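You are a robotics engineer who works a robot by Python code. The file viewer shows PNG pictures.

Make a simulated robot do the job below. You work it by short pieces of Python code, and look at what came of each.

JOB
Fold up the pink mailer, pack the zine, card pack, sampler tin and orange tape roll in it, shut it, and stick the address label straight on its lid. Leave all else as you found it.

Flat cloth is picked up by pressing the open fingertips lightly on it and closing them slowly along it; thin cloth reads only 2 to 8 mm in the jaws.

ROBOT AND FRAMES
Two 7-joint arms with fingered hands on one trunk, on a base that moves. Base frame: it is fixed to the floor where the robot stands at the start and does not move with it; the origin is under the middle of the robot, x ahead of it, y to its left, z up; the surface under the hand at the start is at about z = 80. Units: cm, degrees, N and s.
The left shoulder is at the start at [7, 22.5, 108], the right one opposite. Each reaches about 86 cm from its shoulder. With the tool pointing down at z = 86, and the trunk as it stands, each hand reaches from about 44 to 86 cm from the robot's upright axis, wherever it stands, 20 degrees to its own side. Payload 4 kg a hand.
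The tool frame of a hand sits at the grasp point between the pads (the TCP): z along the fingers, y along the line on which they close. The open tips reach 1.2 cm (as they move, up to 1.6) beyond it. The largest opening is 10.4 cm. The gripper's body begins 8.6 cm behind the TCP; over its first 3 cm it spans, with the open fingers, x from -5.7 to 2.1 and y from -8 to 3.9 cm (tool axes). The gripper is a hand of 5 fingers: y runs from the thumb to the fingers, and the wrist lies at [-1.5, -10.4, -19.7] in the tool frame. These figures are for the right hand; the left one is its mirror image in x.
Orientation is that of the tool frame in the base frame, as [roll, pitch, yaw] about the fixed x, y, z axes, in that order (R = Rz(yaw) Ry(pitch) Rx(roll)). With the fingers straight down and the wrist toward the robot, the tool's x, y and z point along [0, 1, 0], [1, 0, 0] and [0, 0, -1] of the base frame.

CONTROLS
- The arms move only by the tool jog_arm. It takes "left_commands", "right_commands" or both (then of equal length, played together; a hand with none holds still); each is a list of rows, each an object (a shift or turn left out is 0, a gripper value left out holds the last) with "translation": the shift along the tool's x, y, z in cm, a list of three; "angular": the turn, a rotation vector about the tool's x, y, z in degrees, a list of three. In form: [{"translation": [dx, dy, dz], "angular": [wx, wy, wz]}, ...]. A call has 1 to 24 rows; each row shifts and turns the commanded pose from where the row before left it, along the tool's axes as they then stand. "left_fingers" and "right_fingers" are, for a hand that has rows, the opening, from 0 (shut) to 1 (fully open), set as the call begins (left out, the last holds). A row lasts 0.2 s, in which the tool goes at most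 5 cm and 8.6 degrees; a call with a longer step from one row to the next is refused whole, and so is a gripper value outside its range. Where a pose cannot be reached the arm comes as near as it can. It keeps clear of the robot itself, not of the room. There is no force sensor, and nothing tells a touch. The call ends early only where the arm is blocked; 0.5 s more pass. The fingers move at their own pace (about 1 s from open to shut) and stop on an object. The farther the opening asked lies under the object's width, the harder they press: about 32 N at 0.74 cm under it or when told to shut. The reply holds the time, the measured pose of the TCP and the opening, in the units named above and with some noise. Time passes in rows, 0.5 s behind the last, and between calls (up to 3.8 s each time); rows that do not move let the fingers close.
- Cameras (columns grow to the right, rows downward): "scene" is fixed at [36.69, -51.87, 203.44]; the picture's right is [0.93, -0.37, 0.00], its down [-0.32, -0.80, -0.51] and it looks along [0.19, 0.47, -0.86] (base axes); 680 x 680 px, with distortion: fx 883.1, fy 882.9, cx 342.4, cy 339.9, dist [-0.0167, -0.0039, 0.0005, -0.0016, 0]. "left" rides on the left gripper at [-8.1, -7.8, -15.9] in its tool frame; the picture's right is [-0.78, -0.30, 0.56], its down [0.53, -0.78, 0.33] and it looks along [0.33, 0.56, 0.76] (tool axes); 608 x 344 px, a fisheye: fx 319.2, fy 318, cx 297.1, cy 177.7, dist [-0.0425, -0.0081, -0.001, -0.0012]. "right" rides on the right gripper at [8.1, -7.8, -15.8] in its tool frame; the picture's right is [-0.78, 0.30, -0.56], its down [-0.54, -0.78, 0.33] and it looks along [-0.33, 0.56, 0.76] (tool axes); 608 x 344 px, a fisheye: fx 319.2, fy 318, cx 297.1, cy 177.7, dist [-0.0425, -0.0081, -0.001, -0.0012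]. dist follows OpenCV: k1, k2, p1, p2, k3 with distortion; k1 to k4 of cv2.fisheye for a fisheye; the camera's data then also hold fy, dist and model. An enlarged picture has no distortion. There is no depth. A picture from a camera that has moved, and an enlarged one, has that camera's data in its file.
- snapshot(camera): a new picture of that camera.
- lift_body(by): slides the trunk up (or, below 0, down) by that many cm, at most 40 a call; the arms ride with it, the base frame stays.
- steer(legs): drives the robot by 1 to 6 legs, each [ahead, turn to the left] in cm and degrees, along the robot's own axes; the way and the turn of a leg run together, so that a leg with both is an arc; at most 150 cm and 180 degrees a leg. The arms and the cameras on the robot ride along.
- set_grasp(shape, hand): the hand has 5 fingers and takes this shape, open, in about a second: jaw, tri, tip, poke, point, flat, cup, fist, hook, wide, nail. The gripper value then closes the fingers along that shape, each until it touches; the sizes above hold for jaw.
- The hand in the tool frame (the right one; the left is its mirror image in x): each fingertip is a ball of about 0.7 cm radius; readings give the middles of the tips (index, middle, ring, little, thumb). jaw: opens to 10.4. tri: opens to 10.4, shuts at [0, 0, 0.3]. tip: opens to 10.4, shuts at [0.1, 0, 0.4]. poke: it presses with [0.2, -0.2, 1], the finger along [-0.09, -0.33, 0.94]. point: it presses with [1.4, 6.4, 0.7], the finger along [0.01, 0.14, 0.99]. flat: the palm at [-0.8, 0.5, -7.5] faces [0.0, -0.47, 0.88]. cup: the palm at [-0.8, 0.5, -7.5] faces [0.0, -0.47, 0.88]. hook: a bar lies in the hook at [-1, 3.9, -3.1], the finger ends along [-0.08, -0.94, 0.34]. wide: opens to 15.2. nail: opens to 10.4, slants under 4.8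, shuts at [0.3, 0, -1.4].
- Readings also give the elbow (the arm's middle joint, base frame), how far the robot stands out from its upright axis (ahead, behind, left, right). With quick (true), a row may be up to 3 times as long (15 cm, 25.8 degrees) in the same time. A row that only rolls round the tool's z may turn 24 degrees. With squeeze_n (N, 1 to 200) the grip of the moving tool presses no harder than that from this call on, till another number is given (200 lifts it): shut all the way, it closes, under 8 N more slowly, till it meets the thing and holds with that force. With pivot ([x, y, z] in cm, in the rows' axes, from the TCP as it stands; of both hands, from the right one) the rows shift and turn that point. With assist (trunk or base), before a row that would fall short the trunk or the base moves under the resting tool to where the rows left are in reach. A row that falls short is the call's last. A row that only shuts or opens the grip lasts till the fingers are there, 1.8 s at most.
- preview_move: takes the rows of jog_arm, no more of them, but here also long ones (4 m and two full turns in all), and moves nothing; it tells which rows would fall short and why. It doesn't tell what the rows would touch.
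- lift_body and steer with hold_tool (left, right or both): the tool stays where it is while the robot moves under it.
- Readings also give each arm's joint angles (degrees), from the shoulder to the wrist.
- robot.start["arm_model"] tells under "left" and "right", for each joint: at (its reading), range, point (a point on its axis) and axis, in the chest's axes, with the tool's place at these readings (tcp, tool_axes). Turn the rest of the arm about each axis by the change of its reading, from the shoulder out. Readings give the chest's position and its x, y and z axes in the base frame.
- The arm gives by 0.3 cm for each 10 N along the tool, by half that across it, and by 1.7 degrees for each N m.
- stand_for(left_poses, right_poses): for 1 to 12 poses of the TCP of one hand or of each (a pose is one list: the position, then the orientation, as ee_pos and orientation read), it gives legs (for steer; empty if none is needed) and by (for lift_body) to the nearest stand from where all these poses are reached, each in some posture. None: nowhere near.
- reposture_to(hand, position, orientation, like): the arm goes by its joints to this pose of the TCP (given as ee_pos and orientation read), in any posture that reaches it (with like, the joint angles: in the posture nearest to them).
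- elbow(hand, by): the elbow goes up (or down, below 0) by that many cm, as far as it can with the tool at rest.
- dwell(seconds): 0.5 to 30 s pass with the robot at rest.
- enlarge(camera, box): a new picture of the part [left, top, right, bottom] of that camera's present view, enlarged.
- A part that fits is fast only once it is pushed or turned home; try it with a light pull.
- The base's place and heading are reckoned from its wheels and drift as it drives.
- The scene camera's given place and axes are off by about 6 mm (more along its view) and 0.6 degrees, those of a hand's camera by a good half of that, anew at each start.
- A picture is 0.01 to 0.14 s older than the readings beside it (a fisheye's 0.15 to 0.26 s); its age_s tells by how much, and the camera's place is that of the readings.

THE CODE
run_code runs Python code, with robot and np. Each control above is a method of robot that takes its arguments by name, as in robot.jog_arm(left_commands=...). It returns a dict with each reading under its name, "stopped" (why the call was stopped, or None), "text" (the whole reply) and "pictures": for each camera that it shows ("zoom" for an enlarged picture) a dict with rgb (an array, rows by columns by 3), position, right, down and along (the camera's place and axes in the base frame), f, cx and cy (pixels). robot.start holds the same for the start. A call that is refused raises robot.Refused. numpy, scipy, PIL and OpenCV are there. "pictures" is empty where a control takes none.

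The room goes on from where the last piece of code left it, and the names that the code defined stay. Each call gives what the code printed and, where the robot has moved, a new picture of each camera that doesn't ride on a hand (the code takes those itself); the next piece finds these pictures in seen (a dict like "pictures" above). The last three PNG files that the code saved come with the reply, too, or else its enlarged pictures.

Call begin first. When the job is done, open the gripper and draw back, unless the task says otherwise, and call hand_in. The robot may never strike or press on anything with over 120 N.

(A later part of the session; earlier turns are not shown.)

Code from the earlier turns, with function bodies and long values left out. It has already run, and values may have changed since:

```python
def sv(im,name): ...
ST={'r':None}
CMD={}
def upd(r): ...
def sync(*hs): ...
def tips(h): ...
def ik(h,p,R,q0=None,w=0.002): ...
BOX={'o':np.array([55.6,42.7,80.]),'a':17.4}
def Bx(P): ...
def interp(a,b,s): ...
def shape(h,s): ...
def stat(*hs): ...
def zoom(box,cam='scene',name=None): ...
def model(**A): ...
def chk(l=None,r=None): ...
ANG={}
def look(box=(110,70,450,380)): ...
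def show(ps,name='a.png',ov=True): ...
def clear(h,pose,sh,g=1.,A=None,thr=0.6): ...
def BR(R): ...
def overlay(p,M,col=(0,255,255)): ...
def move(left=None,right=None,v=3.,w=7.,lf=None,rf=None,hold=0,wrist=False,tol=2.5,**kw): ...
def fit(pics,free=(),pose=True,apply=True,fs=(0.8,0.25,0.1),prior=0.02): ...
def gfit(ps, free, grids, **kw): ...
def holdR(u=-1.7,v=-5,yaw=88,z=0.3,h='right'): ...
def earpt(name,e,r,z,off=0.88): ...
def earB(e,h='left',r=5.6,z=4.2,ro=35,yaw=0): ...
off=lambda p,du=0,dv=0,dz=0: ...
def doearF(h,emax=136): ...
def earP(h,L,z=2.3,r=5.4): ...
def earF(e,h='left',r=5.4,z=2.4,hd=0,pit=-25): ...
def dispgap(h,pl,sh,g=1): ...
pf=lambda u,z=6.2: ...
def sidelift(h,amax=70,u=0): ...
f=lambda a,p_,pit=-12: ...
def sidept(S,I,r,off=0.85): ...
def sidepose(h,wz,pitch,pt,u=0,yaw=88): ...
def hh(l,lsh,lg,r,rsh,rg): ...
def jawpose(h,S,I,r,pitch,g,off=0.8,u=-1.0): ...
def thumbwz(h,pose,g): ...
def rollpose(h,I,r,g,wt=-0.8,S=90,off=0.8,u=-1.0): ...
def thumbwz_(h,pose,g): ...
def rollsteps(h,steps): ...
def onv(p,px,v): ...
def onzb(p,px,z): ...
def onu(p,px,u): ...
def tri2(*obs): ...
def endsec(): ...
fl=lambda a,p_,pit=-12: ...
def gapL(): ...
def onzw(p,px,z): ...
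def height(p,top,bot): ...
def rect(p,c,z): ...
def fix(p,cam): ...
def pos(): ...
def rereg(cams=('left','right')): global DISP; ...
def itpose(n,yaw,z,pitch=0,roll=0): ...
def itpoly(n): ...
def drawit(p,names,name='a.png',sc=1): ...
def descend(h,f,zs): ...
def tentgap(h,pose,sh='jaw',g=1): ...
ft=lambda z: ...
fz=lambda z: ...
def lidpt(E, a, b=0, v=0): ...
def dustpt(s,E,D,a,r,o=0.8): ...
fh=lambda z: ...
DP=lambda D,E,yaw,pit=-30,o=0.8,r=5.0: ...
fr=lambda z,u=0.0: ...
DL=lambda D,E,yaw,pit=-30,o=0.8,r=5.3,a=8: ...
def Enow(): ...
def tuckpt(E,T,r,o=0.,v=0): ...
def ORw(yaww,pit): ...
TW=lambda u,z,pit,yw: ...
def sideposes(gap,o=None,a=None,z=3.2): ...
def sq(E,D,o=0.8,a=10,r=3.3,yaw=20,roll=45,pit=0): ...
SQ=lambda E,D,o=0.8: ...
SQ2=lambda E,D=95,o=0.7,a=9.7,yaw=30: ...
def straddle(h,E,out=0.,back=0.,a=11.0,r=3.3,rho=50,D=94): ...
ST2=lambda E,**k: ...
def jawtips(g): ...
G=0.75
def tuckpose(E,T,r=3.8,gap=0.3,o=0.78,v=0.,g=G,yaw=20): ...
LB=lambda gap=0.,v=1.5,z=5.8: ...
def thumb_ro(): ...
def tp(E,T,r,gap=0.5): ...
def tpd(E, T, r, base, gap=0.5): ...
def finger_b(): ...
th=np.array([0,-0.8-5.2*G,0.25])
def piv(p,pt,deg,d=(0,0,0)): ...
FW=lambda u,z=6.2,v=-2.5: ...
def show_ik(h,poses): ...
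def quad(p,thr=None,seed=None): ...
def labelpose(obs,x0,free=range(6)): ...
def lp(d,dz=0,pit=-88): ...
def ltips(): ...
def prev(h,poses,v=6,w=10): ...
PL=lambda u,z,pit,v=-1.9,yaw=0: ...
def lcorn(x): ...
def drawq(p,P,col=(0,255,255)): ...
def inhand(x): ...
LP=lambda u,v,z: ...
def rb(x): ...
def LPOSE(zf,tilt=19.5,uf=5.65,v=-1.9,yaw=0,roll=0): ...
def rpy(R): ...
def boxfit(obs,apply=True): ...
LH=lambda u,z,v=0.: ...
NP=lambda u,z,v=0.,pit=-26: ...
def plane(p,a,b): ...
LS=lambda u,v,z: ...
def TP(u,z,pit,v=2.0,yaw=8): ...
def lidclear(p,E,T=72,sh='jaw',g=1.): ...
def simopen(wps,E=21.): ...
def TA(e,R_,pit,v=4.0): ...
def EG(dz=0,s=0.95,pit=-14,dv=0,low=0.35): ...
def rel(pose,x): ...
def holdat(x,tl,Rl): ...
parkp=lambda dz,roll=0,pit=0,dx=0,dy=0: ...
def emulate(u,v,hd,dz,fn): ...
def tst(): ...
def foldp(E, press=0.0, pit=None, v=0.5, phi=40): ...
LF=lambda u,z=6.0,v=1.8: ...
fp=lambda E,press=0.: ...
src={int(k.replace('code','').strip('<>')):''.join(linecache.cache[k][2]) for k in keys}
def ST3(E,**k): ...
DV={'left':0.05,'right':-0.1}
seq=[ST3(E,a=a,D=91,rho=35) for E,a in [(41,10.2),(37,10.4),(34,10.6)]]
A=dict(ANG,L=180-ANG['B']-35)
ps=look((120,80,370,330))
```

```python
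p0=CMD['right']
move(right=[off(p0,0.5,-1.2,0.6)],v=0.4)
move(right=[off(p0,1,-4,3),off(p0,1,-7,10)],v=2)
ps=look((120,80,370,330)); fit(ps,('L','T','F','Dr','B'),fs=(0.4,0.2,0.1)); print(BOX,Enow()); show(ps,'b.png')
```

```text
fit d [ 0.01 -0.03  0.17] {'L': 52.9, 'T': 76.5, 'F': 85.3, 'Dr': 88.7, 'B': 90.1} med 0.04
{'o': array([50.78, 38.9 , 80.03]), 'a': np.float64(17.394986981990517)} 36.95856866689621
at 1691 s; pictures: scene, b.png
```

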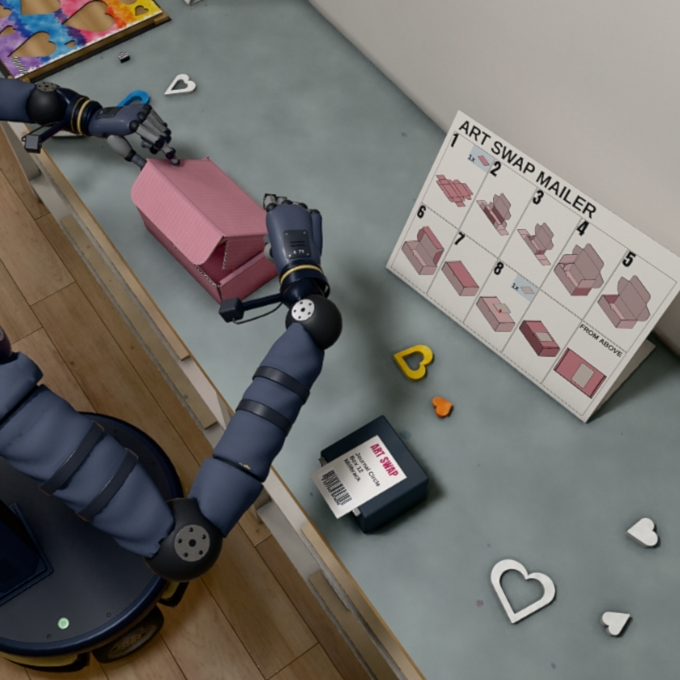

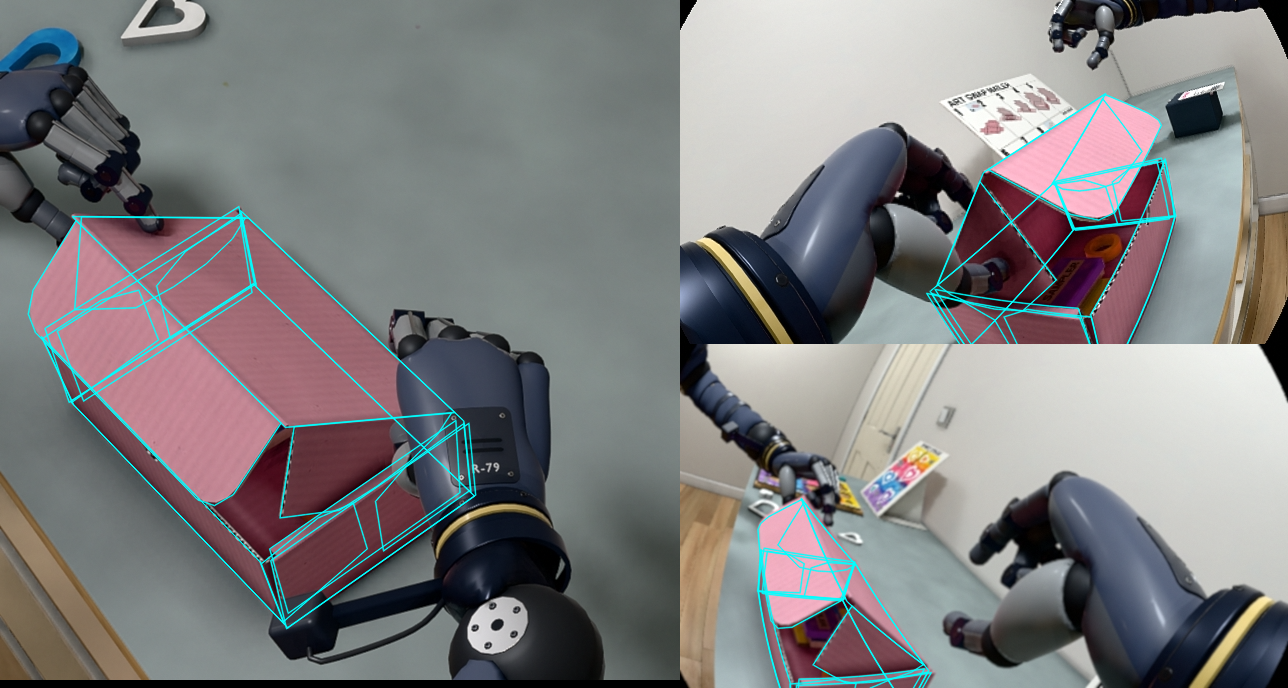

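```python
shape('right','jaw'); sync('right')
ps0=tuckpose(37,76)
print(hh(CMD['left'],'tip',0.33,ps0,'jaw',G)); chk(None,ps0)
print(clear('right',ps0,'jaw',G))
fut=[tuckpose(E,T) for E,T in [(36,85),(33,98),(28,104),(22,103),(18,100)]]
print(prev('right',[off(ps0,0,-9,8),off(ps0,0,0,5),ps0]+fut))
show_ik('right',[off(ps0,0,-9,8),off(ps0,0,0,5),ps0]+fut)
```

```text
4.3
gap 12.0 (5, 5) | L [  8  56 -36 108 -26  20  84] 0.0 low 12.9 | R [ 38  11 -49 111  28 -93  43] 0.0 low 13.6
{'L:idxT': 0.3, 'L:midT': 0.2, 'L:rngT': 0.6, 'T:thbT': -0.1}
every row is in reach
right fingertips at the last pose, as now bent (base frame): [[51.5, 42.2, 91.0], [52.8, 41.1, 91.0], [53.7, 39.7, 91.3], [53.8, 37.8, 92.7], [42.5, 35.8, 88.1]]
[ 50.  27. -45. 119.  49. -96.  46.] 0.0 elb [-23. -38.  25.] wr [-10. -15.  42.]
[ 50.  15. -54. 113.  38. -95.  52.] 0.0 elb [-21. -31.  24.] wr [-10.  -6.  39.]
[ 46.  16. -57. 111.  34. -88.  51.] 0.0 elb [-23. -31.  22.] wr [-10.  -6.  34.]
[ 44.  17. -58. 112.  31. -86.  52.] 0.0 elb [-23. -32.  21.] wr [-11.  -6.  33.]
[ 42.  19. -60. 113.  25. -82.  52.] 0.0 elb [-24. -32.  21.] wr [-12.  -6.  32.]
[ 40.  20. -62. 115.  18. -78.  53.] 0.0 elb [-26. -33.  20.] wr [-14.  -6.  30.]
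[ 36.  22. -65. 117.   9. -74.  55.] 0.0 elb [-28. -34.  19.] wr [-16.  -6.  27.]
[ 34.  23. -66. 118.   2. -71.  56.] 0.0 elb [-29. -34.  18.] wr [-17.  -6.  26.]
at 1692 s; pictures: scene
```

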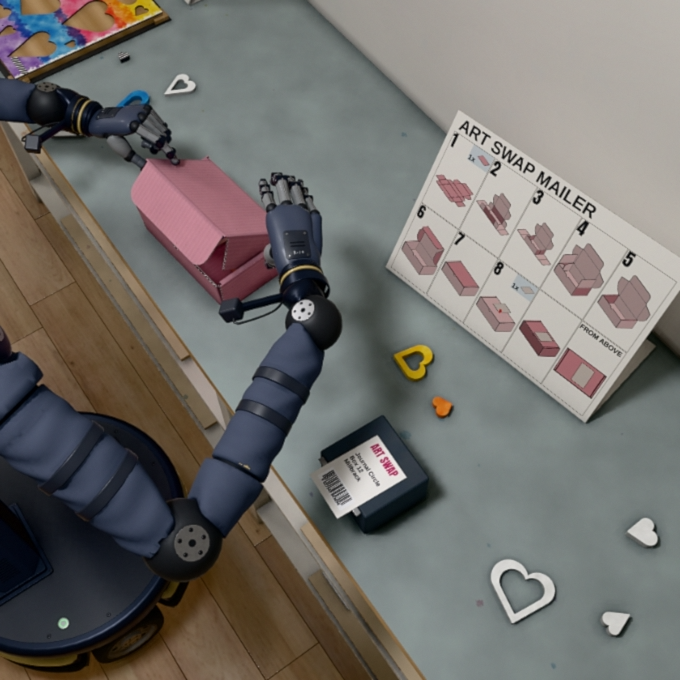

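```python
for t in (0.25,0.5,0.75,1): print(clear('right',interp(CMD['right'],off(ps0,0,-9,8),t),'jaw',1,thr=1.5))
move(right=[off(ps0,0,-9,8)],v=2.5,w=7,rf=G)
move(right=[off(ps0,0,0,5),off(ps0,0,0,1.5)],v=1.5)
stat('right'); print(np.array(ST['r']['right_fingertips']))
move(right=[ps0],v=0.5,hold=2); stat('right')
ps=look((110,80,360,330)); fit(ps,('L','T'),fs=(0.3,0.1)); show(ps,'b.png'); print(Enow(),thumb_ro(),finger_b())
```

```text
{}
{}
{}
{}
right jaw w 7.59 tcp [-3.05  0.95 15.7 ] y [ 0.96  0.26 -0.09] z [-0.13  0.15 -0.98] q [60.8, 22.6, -72.3, 111.7, 43.1, -80.2, 63.5] elb [-19. -35.  29.]
   idx [ 1.12  2.78 15.04] mid [ 1.65  1.18 14.74] thb [-7.62 -0.19 15.74]
[[ 0.61  4.55  0.39]
 [-1.09  4.66  0.37]
 [-2.75  4.72  0.05]
 [-4.31  4.83 -1.4 ]
 [ 0.03 -4.69  0.38]]
right jaw w 7.95 tcp [-3.05  1.17 14.36] y [ 0.96  0.26 -0.09] z [-0.13  0.15 -0.98] q [59.4, 22.6, -73.2, 110.9, 41.5, -78.7, 63.3] elb [-20. -35.  28.]
   idx [ 1.13  3.   13.69] mid [ 1.65  1.4  13.39] thb [-7.61  0.02 14.4 ]
fit d [-0.09 -0.07 -0.01] {'L': 53.1, 'T': 79.3} med 0.05
36.77459326497957 (3.73, 0.83) (array([ 8.63,  8.03,  7.63,  7.77, 16.06]), array([ 1.15,  1.23,  1.53,  2.84, -3.51]))
at 1700 s; pictures: scene, b.png
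```

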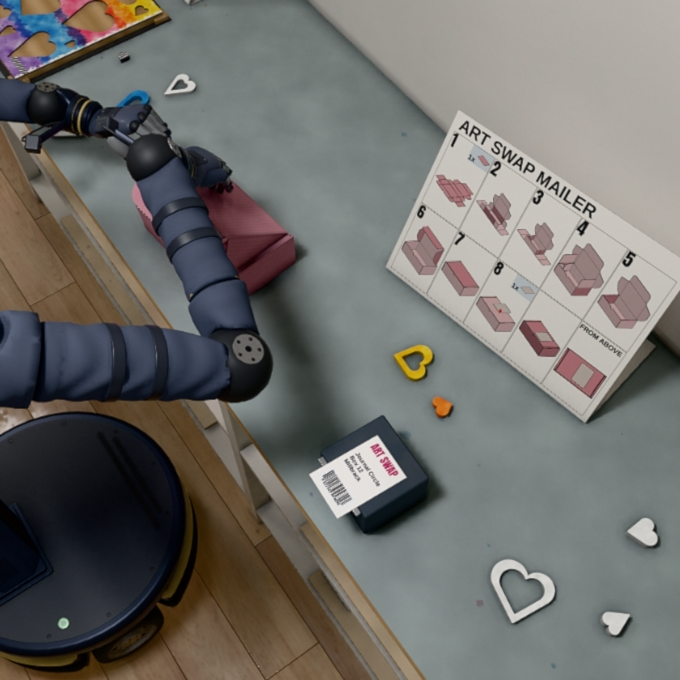

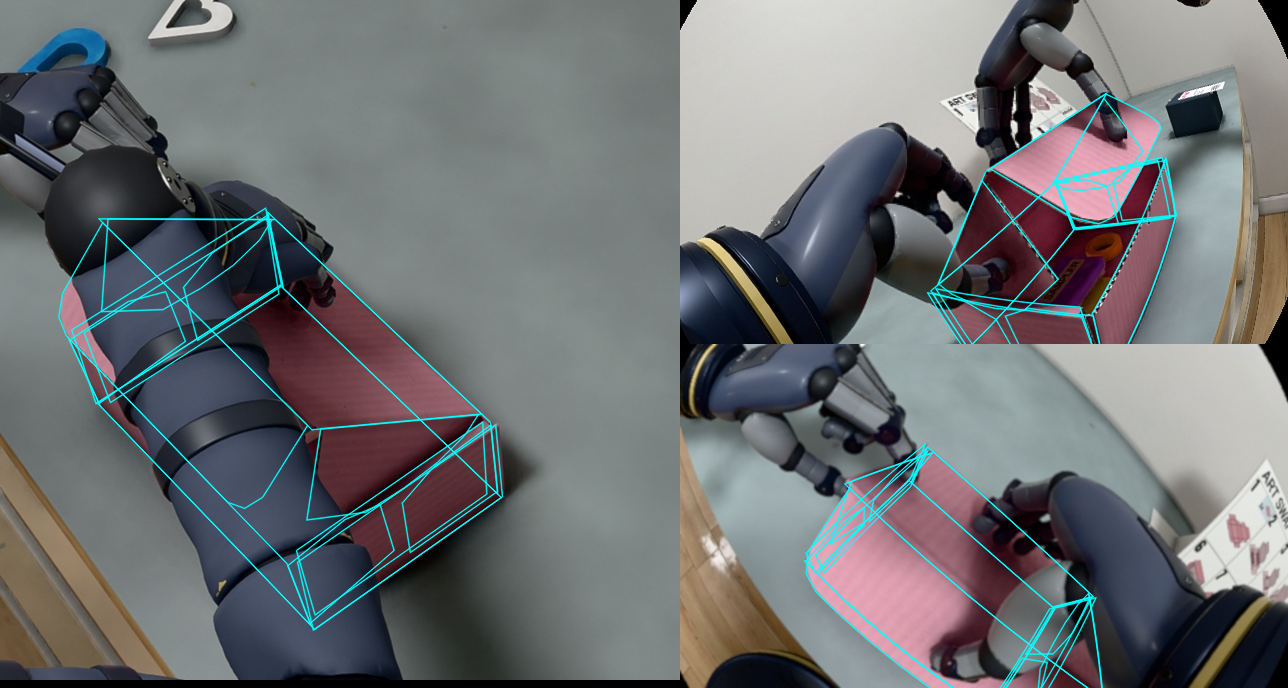

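```python
p0=CMD['left']
move(left=[off(p0,0.5,1.2,0.6)],v=0.4)
move(left=[off(p0,2,5,3),off(p0,8,7,4)],v=2)
shape('left','poke'); sync('left')
ps=look((110,80,360,330)); fit(ps,('L','T','B'),fs=(0.3,0.1)); print(BOX,Enow(),thumb_ro(),finger_b()); show(ps,'b.png')
wp=[off(LB(4),0,8,6),off(LB(2.5),0,2,1.5),LB(0.8)]
pv=CMD['left']
for w_ in wp:
    for t in(0.33,0.66,1):
        p=interp(pv,w_,t); print(np.round(Bx(p[0]),1),hh(p,'poke',1,CMD['right'],'jaw',G),clear('left',p,'poke',1,thr=1.0),np.round(ik('left',*p)[0]))
    pv=w_
print(prev('left',wp+[LB(0.05,v=0.5)]))
```

```text
fit d [0.1  0.05 0.29] {'L': 51.8, 'T': 80.6, 'B': 90.3} med 0.04
{'o': array([50.81, 38.88, 80.03]), 'a': np.float64(17.6762710523456)} 37.84648761058534 (4.06, 0.88) (array([ 8.69,  8.1 ,  7.72,  7.88, 16.08]), array([ 0.87,  0.95,  1.26,  2.55, -3.86]))
[ 8.7 14.8 15.1] 12.0 {} [ 46.  57. -60.  88. -46.  35. 126.]
[10.6 12.3 13.6] 11.3 {} [ 60.  46. -69.  75. -62.  51. 150.]
[12.5  9.7 12. ] 11.3 {} [ 71.  29. -78.  50. -64.  69. 155.]
[12.   7.7 10.5] 10.1 {} [ 70.  27. -79.  50. -64.  67. 156.]
[11.5  5.8  9. ] 8.8 {} [ 69.  25. -80.  50. -64.  64. 157.]
[11.   3.7  7.5] 8.1 {} [ 68.  23. -81.  49. -64.  62. 157.]
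[10.5  3.1  7. ] 7.6 {} [ 68.  23. -82.  50. -65.  61. 158.]
[9.9 2.4 6.5] 7.1 {} [ 67.  23. -82.  52. -65.  59. 159.]
[9.3 1.7 6. ] 6.5 {'B:idxT': 0.8} [ 67.  23. -83.  53. -65.  58. 160.]
every row is in reach
left fingertips at the last pose, as now bent (base frame): [[58.1, 42.1, 86.0], [60.5, 44.6, 89.1], [61.1, 46.2, 88.9], [61.9, 47.5, 88.8], [59.8, 42.1, 89.7]]
at 1705 s; pictures: scene, b.png
```

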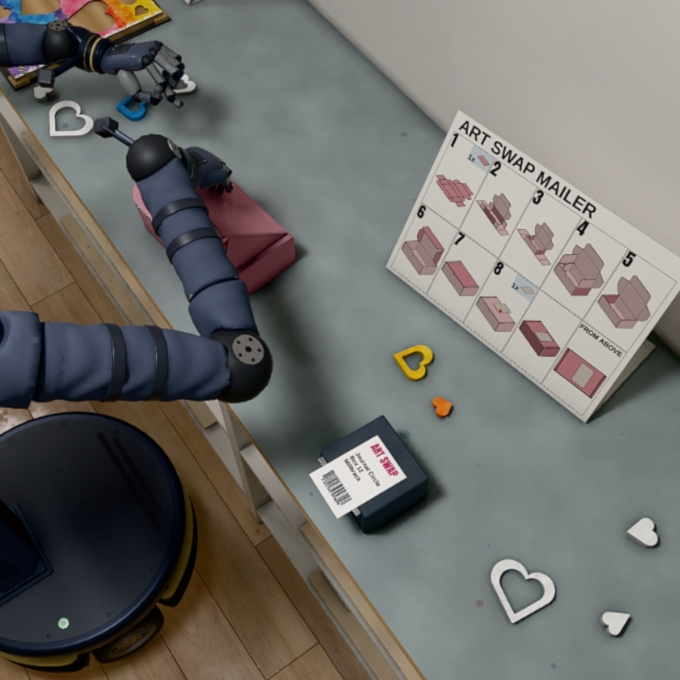

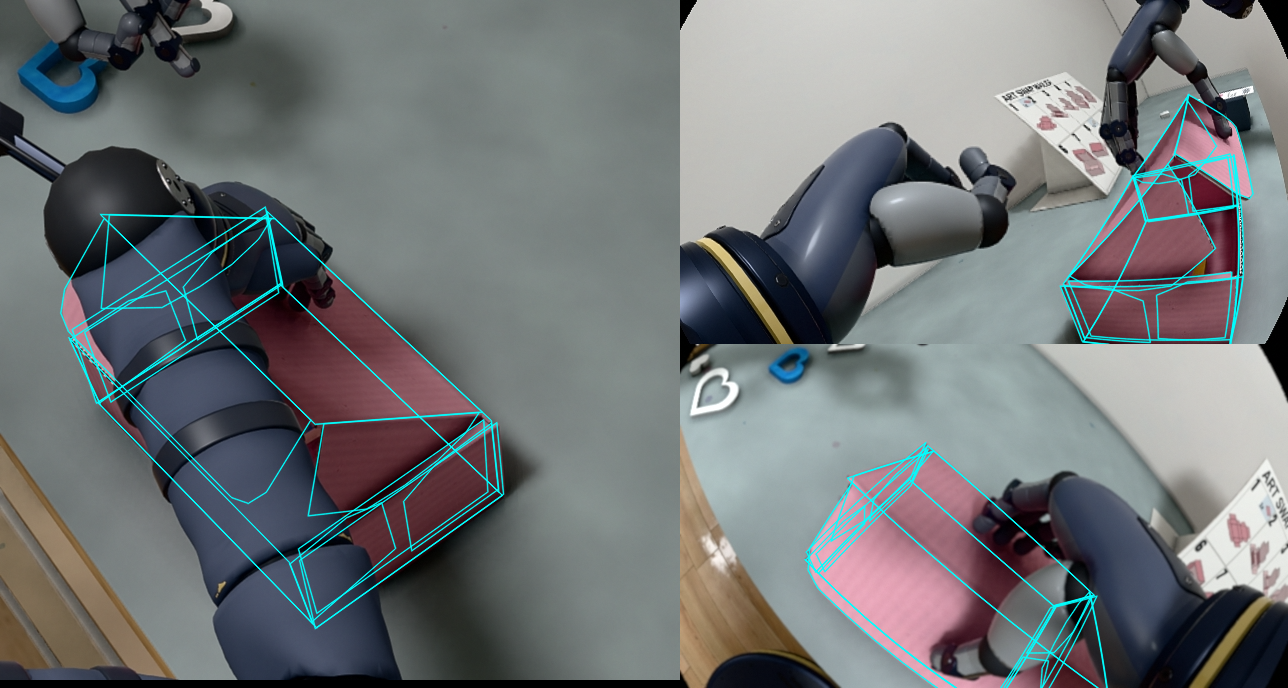

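```python
upd(robot.dwell(seconds=0.6)); print(np.round(ST['r']['left_fingertips'],1).tolist())
for p in wp+[LB(0.05,v=0.5)]: chk(p,None)
move(left=wp,v=2,w=6); stat('left'); print(np.round(Bx(tips('left')),1).tolist())
move(left=[LB(0.1,v=0.5)],v=0.4,hold=1); stat('left')
ps=look((110,80,360,330)); fit(ps,('L','T'),fs=(0.3,0.1)); print(BOX,Enow(),thumb_ro(),finger_b()); show(ps,'b.png')
```

```text
[[-0.3, -0.2, 0.2], [0.9, -0.3, -4.7], [2.5, -0.7, -5.5], [3.6, -0.8, -6.2], [-0.8, -0.4, -3.8]]
gap 15.1 (7, 5) | L [ 71  29 -78  50 -64  69 155] 0.0 low 15.3 | R [ 59  23 -73 111  42 -79  63] 0.0 low 19.7
gap 8.5 (7, 5) | L [ 68  23 -81  49 -64  62 157] 0.0 low 10.8 | R [ 59  23 -73 111  42 -79  63] 0.0 low 19.7
gap 5.7 (7, 5) | L [ 67  23 -83  53 -65  58 160] 0.0 low 9.3 | R [ 59  23 -73 111  42 -79  63] 0.0 low 19.7
gap 4.5 (7, 5) | L [ 67  23 -83  55 -66  57 162] 0.0 low 9.3 | R [ 59  23 -73 111  42 -79  63] 0.0 low 19.7
left poke w 0.01 tcp [9.22 1.79 5.9 ] y [ 0.59 -0.79 -0.15] z [-0.5  -0.22 -0.84] q [69.2, 23.7, -88.8, 53.9, -60.2, 55.2, 159.0] elb [-10.  32.  32.]
   idx [8.9  1.58 5.82] mid [11.99  3.63  9.41] thb [10.72  2.64  9.75]
[[8.9, 1.6, 5.8], [12.0, 3.6, 9.4], [13.1, 5.0, 9.2], [14.2, 5.8, 9.3], [10.7, 2.6, 9.8]]
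left poke w 0.01 tcp [8.73 0.93 6.06] y [ 0.59 -0.79 -0.15] z [-0.5  -0.22 -0.84] q [69.3, 23.5, -89.4, 55.5, -60.8, 54.0, 160.7] elb [-11.  32.  32.]
   idx [8.4  0.72 5.97] mid [11.49  2.77  9.57] thb [10.22  1.77  9.92]
fit d [ 0.04  0.07 -0.37] {'L': 51.9, 'T': 81.2} med 0.04
{'o': array([50.82, 38.96, 80.03]), 'a': np.float64(17.305665907234317)} 37.78909189704837 (3.96, 0.93) (array([ 8.71,  8.12,  7.72,  7.88, 16.08]), array([ 0.85,  0.93,  1.25,  2.55, -3.77]))
at 1711 s; pictures: scene, b.png
```

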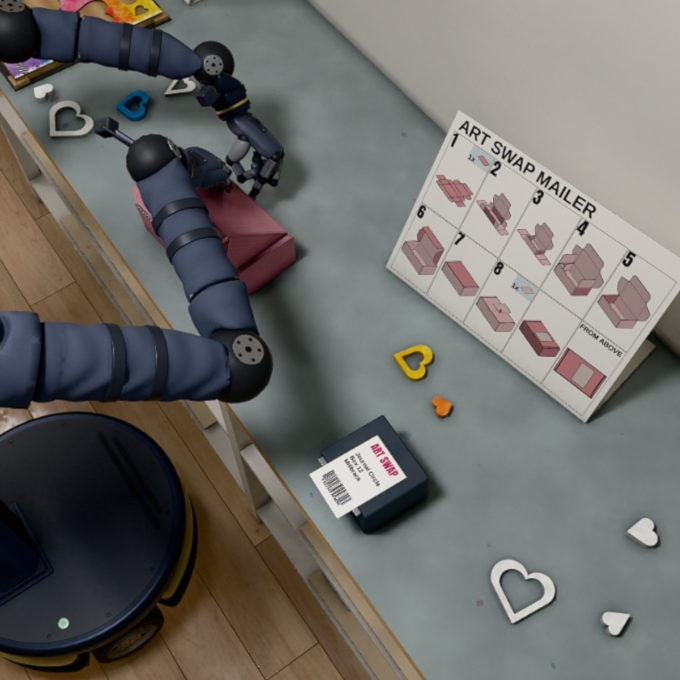

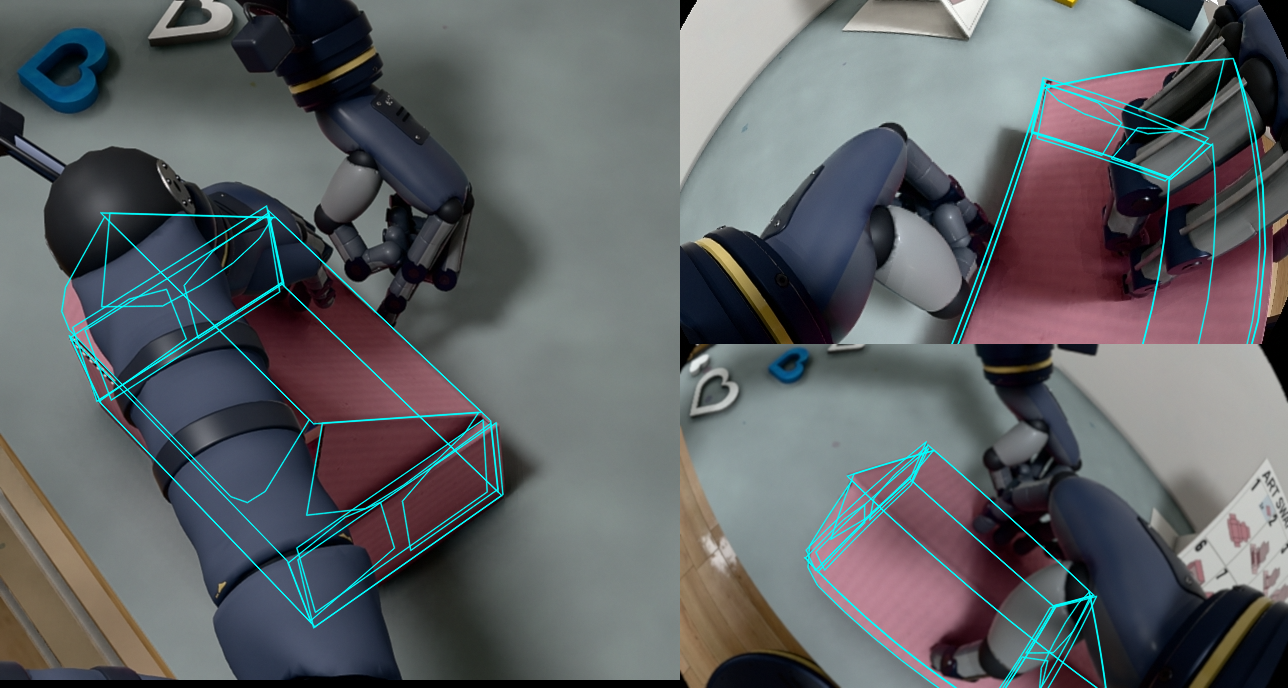

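```python
r0=thumb_ro()[0]; b0=(Enow(),ANG['T'],r0); print(b0)
move(right=[tpd(36,86,r0,b0),tpd(34.5,92,r0,b0),tpd(33.5,98,r0,b0)],v=0.3,w=2,hold=2); stat()
ANG.update(L=56.5,T=97)
ps=look((110,80,360,330)); fit(ps,('L','T'),fs=(0.5,0.25,0.1)); print(BOX,Enow(),thumb_ro(),finger_b()); show(ps,'b.png')
z=zoom((100,104,340,344),'right'); sv(np.hstack([z['rgb'],overlay(z,model(**ANG))]),'a.png')
```

```text
(np.float64(37.78909189704837), np.float64(81.16387631126432), 3.96)
left poke w 0.01 tcp [8.66 0.9  6.08] y [ 0.6  -0.79 -0.15] z [-0.5  -0.22 -0.84] q [69.3, 23.5, -89.3, 55.5, -60.8, 54.0, 160.7] elb [-11.  32.  32.]
   idx [8.33 0.68 5.99] mid [11.41  2.75  9.59] thb [10.14  1.75  9.94]
right jaw w 7.79 tcp [-2.62  0.85 13.1 ] y [0.97 0.25 0.06] z [ 0.02  0.18 -0.98] q [55.6, 24.7, -75.6, 114.7, 28.5, -74.7, 66.9] elb [-21. -36.  27.]
   idx [ 1.63  2.63 13.11] mid [ 2.17  1.03 12.85] thb [-7.21 -0.27 12.5 ]
fit d [ 0.02 -0.09  0.46] {'L': 55.8, 'T': 91.8} med 0.04
{'o': array([50.87, 38.88, 80.03]), 'a': np.float64(17.769090706416364)} 33.86260625567155 (4.07, 0.46) (array([ 7.86,  7.28,  6.92,  7.19, 14.89]), array([ 1.36,  1.44,  1.73,  2.96, -4.08]))
at 1713 s; pictures: scene, b.png, a.png
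```

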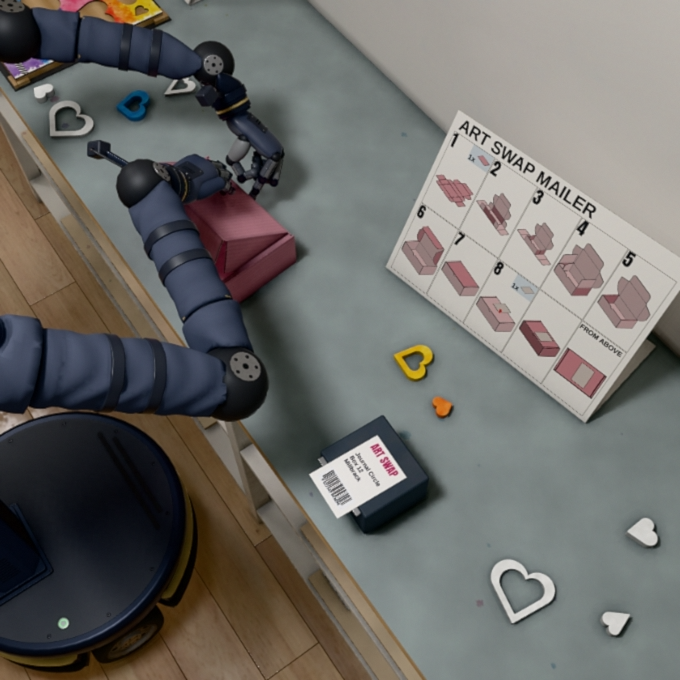

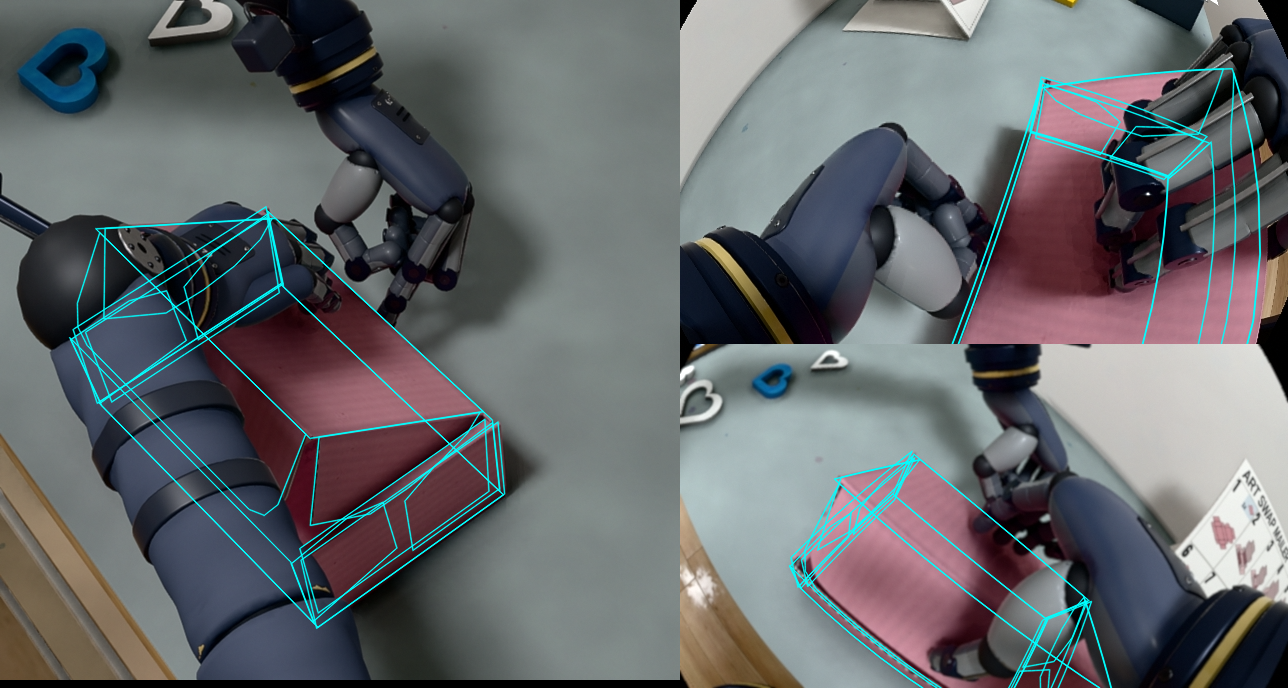

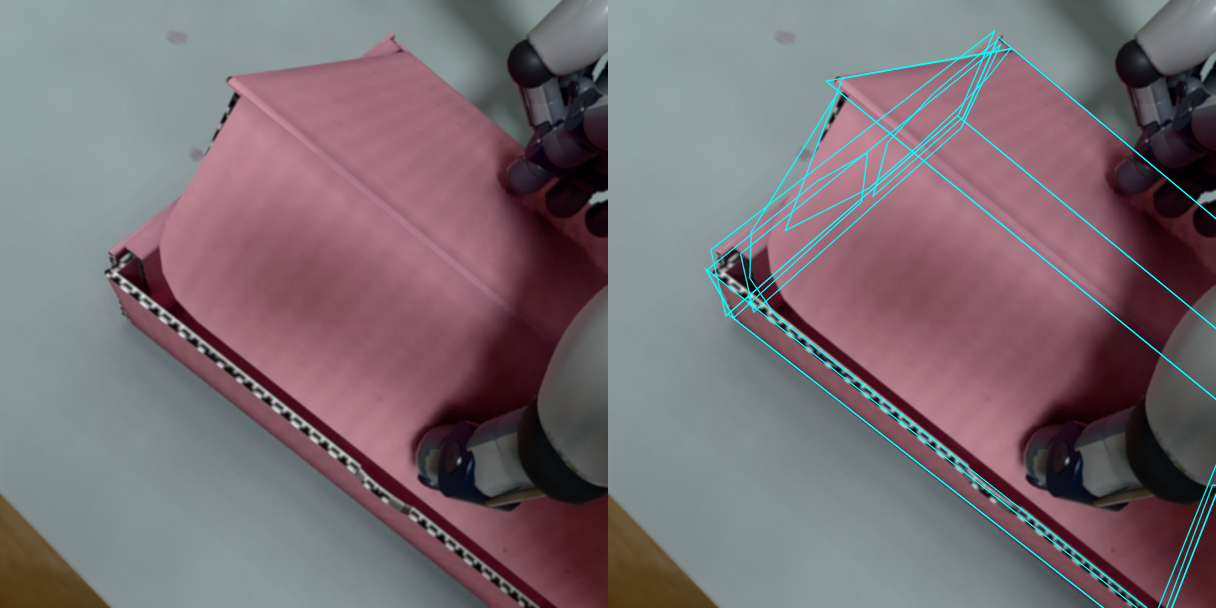

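```python
ANG['T']=96.5; print(thumb_ro()); r0=thumb_ro()[0]; b0=(Enow(),96.5,r0)
move(right=[tpd(32.5,101.5,r0,b0),tpd(30,103,r0,b0),tpd(28,103,r0,b0)],v=0.2,w=1.5,hold=2); stat('right')
ANG.update(L=90-28.5,T=103)
z=zoom((100,104,340,344),'right'); ps=look((110,80,360,330)); fit(ps,('L',),fs=(0.2,0.1)); print(BOX,Enow(),thumb_ro(),np.round(tuckpt(Enow(),ANG['T'],6.9),2)); sv(np.hstack([z['rgb'],overlay(z,model(**ANG))]),'a.png')
```

```text
(4.02, 0.8)
right jaw w 7.79 tcp [-2.98  0.89 11.82] y [0.96 0.24 0.16] z [ 0.12  0.18 -0.98] q [53.1, 26.1, -78.7, 116.7, 18.7, -71.8, 69.7] elb [-23. -36.  26.]
   idx [ 1.25  2.64 12.26] mid [ 1.81  1.05 12.06] thb [-7.52 -0.22 10.77]
fit d [0.24 0.01 0.38] {'L': 61.0} med 0.05
{'o': array([51.09, 38.96, 80.03]), 'a': np.float64(18.15021139390851)} 28.705564654234962 (4.33, 1.28) [-7.22  0.    7.95]
at 1715 s; pictures: scene, a.png
```

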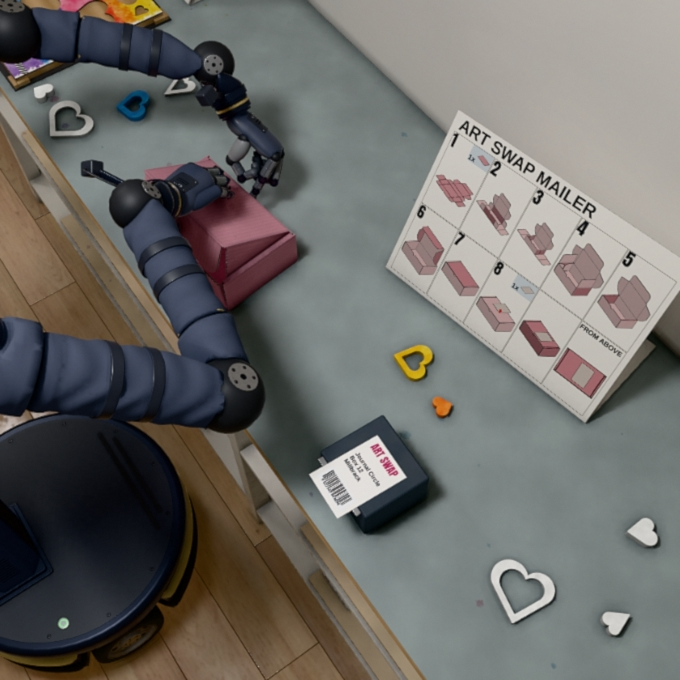

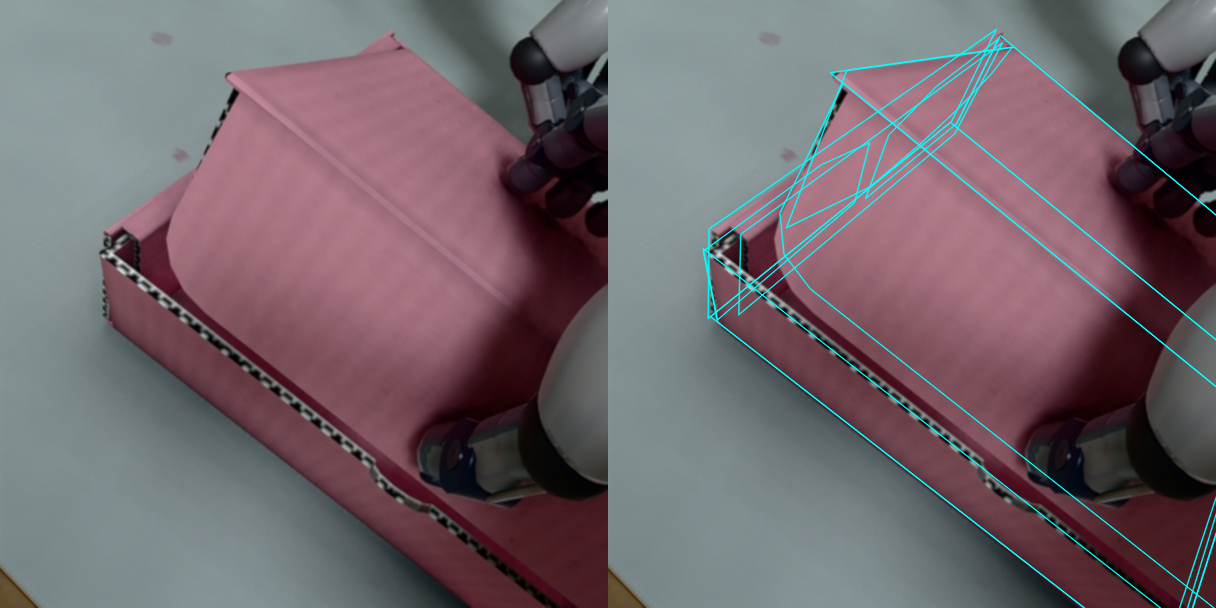

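```python
ANG['T']=100; r0=4.0; print(thumb_ro()); b0=(Enow(),100,r0)
move(right=[tpd(27,102,r0,b0),tpd(24,102,r0,b0),tpd(21.5,101,r0,b0)],v=0.25,w=1.5,hold=2); stat('right')
ANG.update(L=90-22,T=101)
z=zoom((100,104,340,344),'right'); ps=look((110,80,360,330)); fit(ps,('L',),fs=(0.3,0.1)); print(BOX,Enow(),thumb_ro(),finger_b(),np.round(tuckpt(Enow(),ANG['T'],6.9),2)); sv(np.hstack([z['rgb'],overlay(z,model(**ANG))]),'a.png')
```

```text
(4.39, 1.05)
right jaw w 7.8 tcp [-3.55  1.07 10.42] y [0.93 0.24 0.27] z [ 0.23  0.18 -0.96] q [49.0, 26.9, -81.2, 118.0, 6.8, -69.6, 71.9] elb [-25. -36.  24.]
   idx [ 0.61  2.82 11.32] mid [ 1.18  1.22 11.18] thb [-7.81 -0.03  8.88]
fit d [ 0.02 -0.01  0.08] {'L': 67.0} med 0.05
{'o': array([51.12, 38.95, 80.03]), 'a': np.float64(18.233373138860816)} 22.705822233855358 (4.61, 0.9) (array([ 7.72,  7.14,  6.79,  7.08, 14.56]), array([ 0.8 ,  0.9 ,  1.2 ,  2.43, -4.7 ])) [-7.42  0.    6.46]
at 1717 s; pictures: scene, a.png
```

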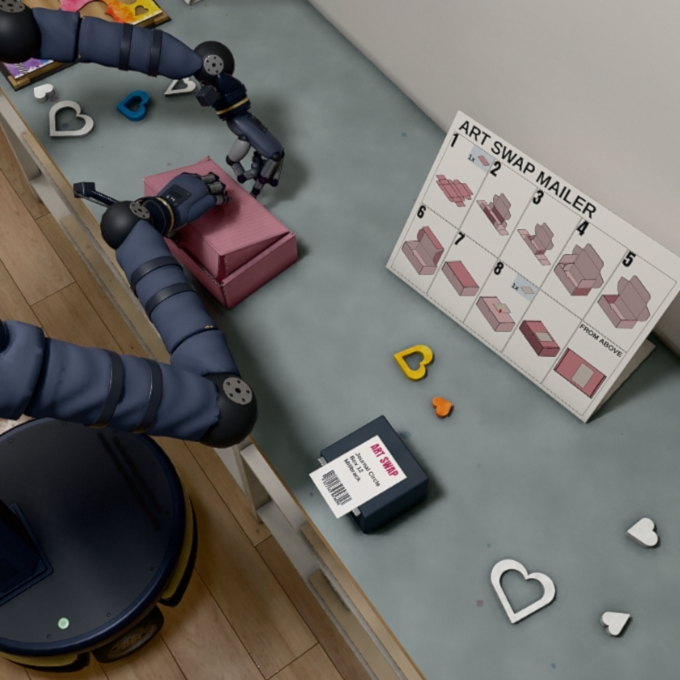

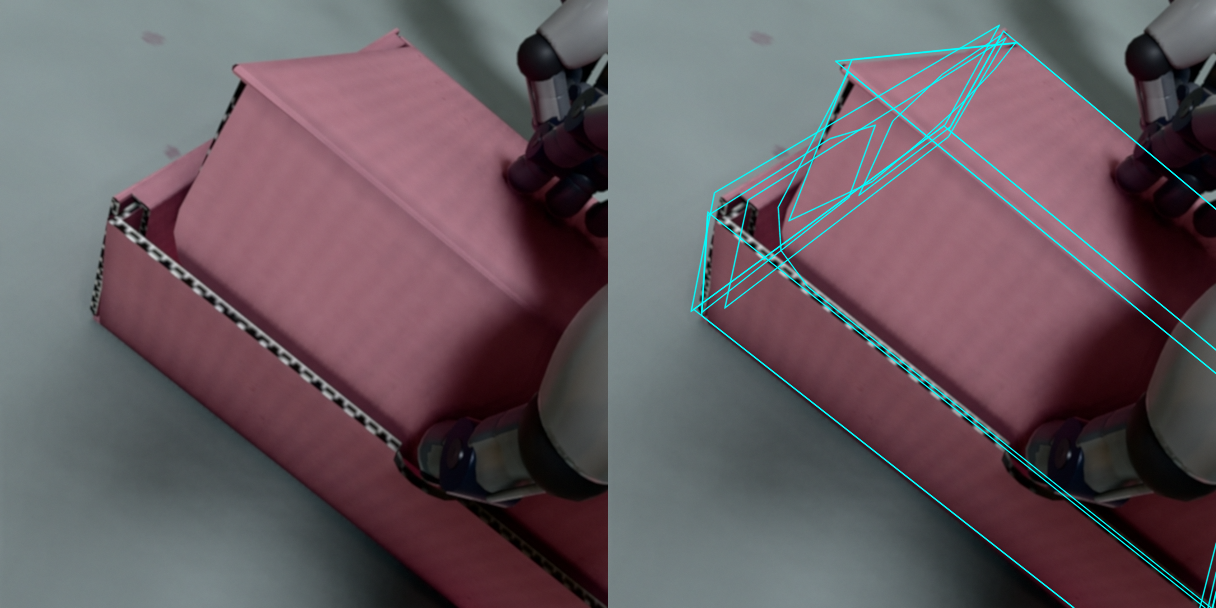

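```python
for i in range(232,240): print('##',i,src[i][:420])
p1=piv(CMD['right'],th,6,(-0.15,0,-0.3))
move(right=[p1],v=0.2,w=1,hold=2); stat('right')
ANG.update(L=90-16,T=100)
z=zoom((100,104,340,344),'right'); ps=look((110,80,360,330)); fit(ps,('L',),fs=(0.3,0.1)); print(Enow(),thumb_ro(),finger_b()); sv(np.hstack([z['rgb'],overlay(z,model(**ANG))]),'a.png')
```

```text
## 232 
ANG.update(L=90-13.5,T=96)
move(left=[off(CMD['left'],1.5,0.5,0.5)],v=0.7)
p0=CMD['right']
for dz in(0.7,1.3):
    move(right=[off(p0,-0.1,0,-dz)],v=0.2,hold=2); t=Bx(tips('right')); print(dz,np.round(t[:3],2).tolist())
ANG.update(L=90-4,T=92)
ps=look(); fit(ps,('L','F','B'),fs=(0.2,0.1)); print(Enow(),finger_b()); show(ps,'b.png',ov=False)

## 233 
LV=(W(2,18,9.5),OR(-88,-42)); print(np.round(ik('left',*LV)[0]),ik('left',*LV)[1])
p0=CMD['left']; mid=(W(9,18,15),OR(-70,-15,-15))
move(left=[off(p0,1.5,4,7),mid,LV],v=2.5,w=7); stat('left')
zl=zoom((330,60,608,338),'left'); pl=snap('left'); sv(zl['rgb'],'a.png'); sv(pl['rgb'],'b.png')

## 234 
ZL=(320,80,470,230)
z0=zoom(ZL,'left')
p0=CMD['right']
for dz in(0.3,0.6):
    move(right=[off(p0,0,0,-dz)],v=0.15,hold=2); t=Bx(tips('right')); print(dz,np.round(t[:3],2).tolist())
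z1=zoom(ZL,'left'); sv(np.hstack([z0['rgb'],z1['rgb']]),'a.png')

## 235 
move(right=[off(CMD['right'],0,0,0.15)],v=0.15)
upd(robot.dwell(seconds=15))
p0=CMD['right']
move(right=[off(p0,0.3,0,1.5)],v=0.15,hold=2); z0=zoom(ZL,'left')
move(right=[off(p0,0.3,0,6)],v=1.5)
upd(robot.dwell(seconds=5)); z1=zoom(ZL,'left'); sv(np.hstack([z0['rgb'],z1['rgb']]),'a.png')
sv(snap('right')['rgb'],'b.png')

## 236 
ANG.update(L=92,T=88,Dl=88,Dr=88)
ps=look(); fit(ps,('F','B'),fs=(0.3,0.1)); print(BOX,ANG['F'],ANG['B'])
FW=lambda u,z=6.2,v=-2.5:at((u,v,z),th,OR(18,-24))
for u in(-9.5,-8.3): print(clear('right',FW(u),'jaw',G,thr=1.0),hh(LB(0,v=-2),'poke',1,FW(u),'jaw',G),np.round(ik('right',*FW(u))[0]))
print(ik('left',*LB(0,v=-2)),ik('left',*LB(2,v=-2,z=7)),clear('left',LB(0,v=-2),'poke',1,thr=1))

## 237 
move(right=[FW(-11,z=12),FW(-10.3)],v=1.5,w=5)
move(left=[mid,off(LB(3,v=-2),0,6,7),LB(1.5,v=-2,z=6.5),LB(0.0,v=-2)],v=2,w=7)
for u in(-9.3,-8.9,-8.6,-8.3):
    move(right=[FW(u)],v=0.2,hold=1); print(u,np.round(Bx(tips('right'))[4],2),np.round(Bx(tips('left'))[0],2))
z0=zoom((130,110,330,310),'right'); sv(z0['rgb'],'a.png'); ps=look(); fit(ps,('F','B'),fs=(0.3,0.1),apply=False)

## 238 
upd(robot.dwell(seconds=20))
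move(right=[FW(-9.3)],v=0.15,hold=1); move(right=[FW(-11)],left=[LB(1.5,v=-2,z=6.5)],v=0.8)
upd(robot.dwell(seconds=3))
z0=zoom((130,110,330,310),'right'); sv(z0['rgb'],'a.png'); ANG['F']=88; ps=look(); fit(ps,('F','B'),fs=(0.3,0.1)); show(ps,'b.png')

## 239 
move(right=[FW(-12,z=14),(W(-8,-14,22),OR(18,-24))],left=[off(LB(3,v=-2),0,6,8),(W(6,20,18),OR(-70,-15,-15))],v=2.5,w=7)
print(np.round(DISP,1)); pos()
z=zoom((295,400,445,550)); sv(z['rgb'],'a.png')
zc=zoom((530,300,640,410)); z8=zoom((465,265,575,375)); sv(np.hstack([z8['rgb'],zc['rgb']]),'b.png')

right jaw w 7.86 tcp [-3.42  1.13  9.83] y [0.95 0.24 0.18] z [ 0.14  0.18 -0.97] q [50.3, 26.3, -79.9, 115.8, 14.1, -69.6, 70.1] elb [-24. -36.  24.]
   idx [ 0.81  2.88 10.37] mid [ 1.31  1.25 10.14] thb [-7.87  0.15  8.75]
fit d [ 0.01 -0.04 -0.02] {'L': 75.3} med 0.03
14.362139731324547 (2.54, 1.0) (array([ 7.09,  6.55,  6.08,  6.08, 15.1 ]), array([ 1.05,  0.95,  1.2 ,  2.46, -2.68]))
at 1719 s; pictures: scene, a.png
```

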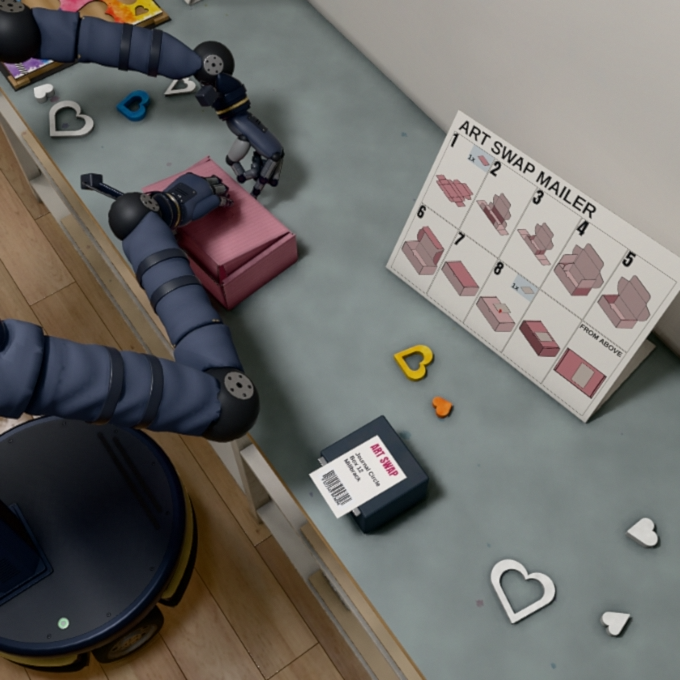

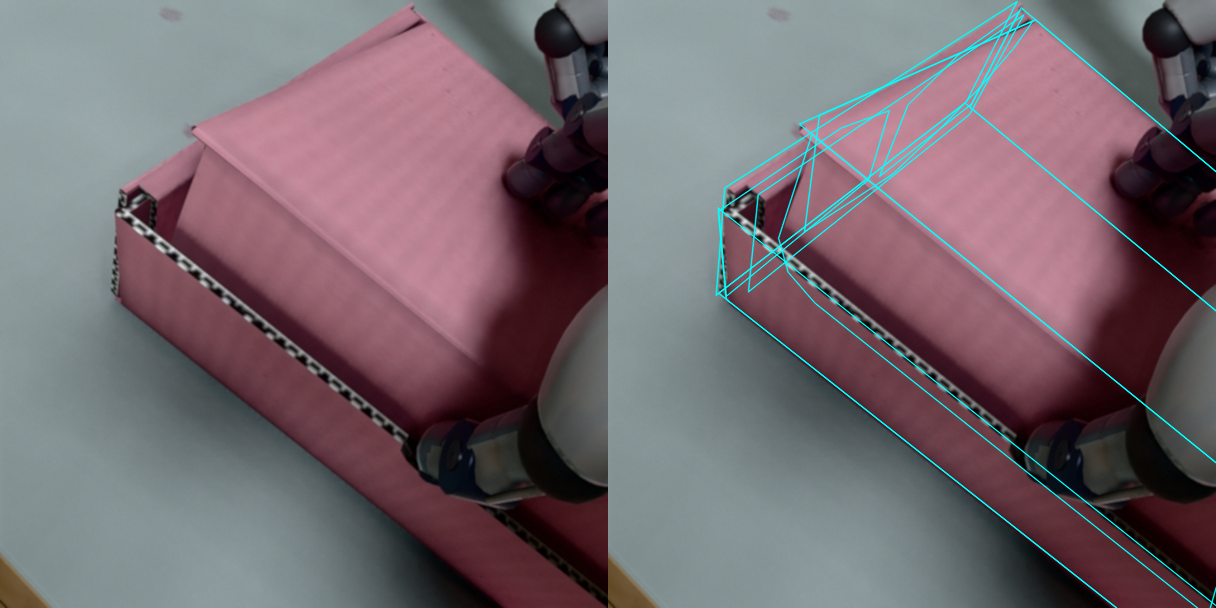

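```python
fm=np.array([-0.3,4.6,0.42])
p2=piv(CMD['right'],fm,6,(-0.5,0,0.0)); p3=piv(CMD['right'],fm,22,(-0.7,0,-0.05))
for p in(p2,p3): print(clear('right',p,'jaw',G,thr=0.8),hh(CMD['left'],'poke',1,p,'jaw',G)); chk(None,p)
move(left=[off(CMD['left'],1.5,0.5,0.5)],v=0.7)
move(right=[p2,p3],v=0.3,w=2,hold=2); stat('right')
p0=CMD['right']; t=Bx(tips('right')); zt=t[:3,2].min(); print('tip z',zt)
for dz in(0.7,zt-8.75):
    move(right=[off(p0,-0.1,0,-dz)],v=0.2,hold=2); t=Bx(tips('right')); print(round(dz,2),np.round(t[:3],2).tolist())
ANG.update(L=90-3,T=92)
z=zoom((100,104,340,344),'right'); sv(z['rgb'],'a.png')
ps=look((110,80,360,330)); fit(ps,('L','F','B'),fs=(0.2,0.1)); print(Enow(),finger_b()); show(ps,'b.png',ov=False)
```

```text
{'L:idx': 0.6, 'L:idxT': -0.1, 'L:mid': 0.5, 'L:midT': -0.3, 'L:rng': 0.7, 'L:rngT': -0.1} 5.2
gap 7.5 (7, 5) | L [ 69  23 -89  55 -61  54 161] 0.0 low 9.3 | R [ 53  25 -78 114  24 -71  68] 0.0 low 15.0
{'L:idx': 0.6, 'L:idxT': -0.1, 'L:mid': 0.3, 'L:midT': -0.5, 'L:rng': 0.4, 'L:rngT': -0.4} 4.9
gap 5.5 (7, 5) | L [ 69  23 -89  55 -61  54 161] 0.0 low 9.3 | R [ 56  22 -72 106  46 -77  60] 0.0 low 16.6
right jaw w 7.79 tcp [-3.97  1.1  11.32] y [ 0.95  0.24 -0.2 ] z [-0.24  0.18 -0.95] q [57.9, 22.8, -73.9, 106.3, 46.9, -75.8, 61.9] elb [-21. -35.  28.]
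   idx [ 0.14  2.86 10.2 ] mid [0.41 1.27 9.8 ] thb [-8.5   0.11 12.03]
tip z 9.716065942366013
0.7 [[0.02, 2.89, 9.55], [0.29, 1.31, 9.15], [0.92, -0.33, 9.06]]
0.97 [[0.01, 2.84, 9.3], [0.4, 1.2, 8.9], [0.91, -0.38, 8.8]]
fit d [-0.06 -0.05 -0.19] {'L': 86.8, 'F': 84.7, 'B': 90.3} med 0.02
2.9137977386697855 (array([ 7.42,  7.01,  6.49,  5.77, 16.14]), array([1.32, 0.95, 0.87, 1.91, 2.68]))
at 1725 s; pictures: scene, a.png, b.png
```

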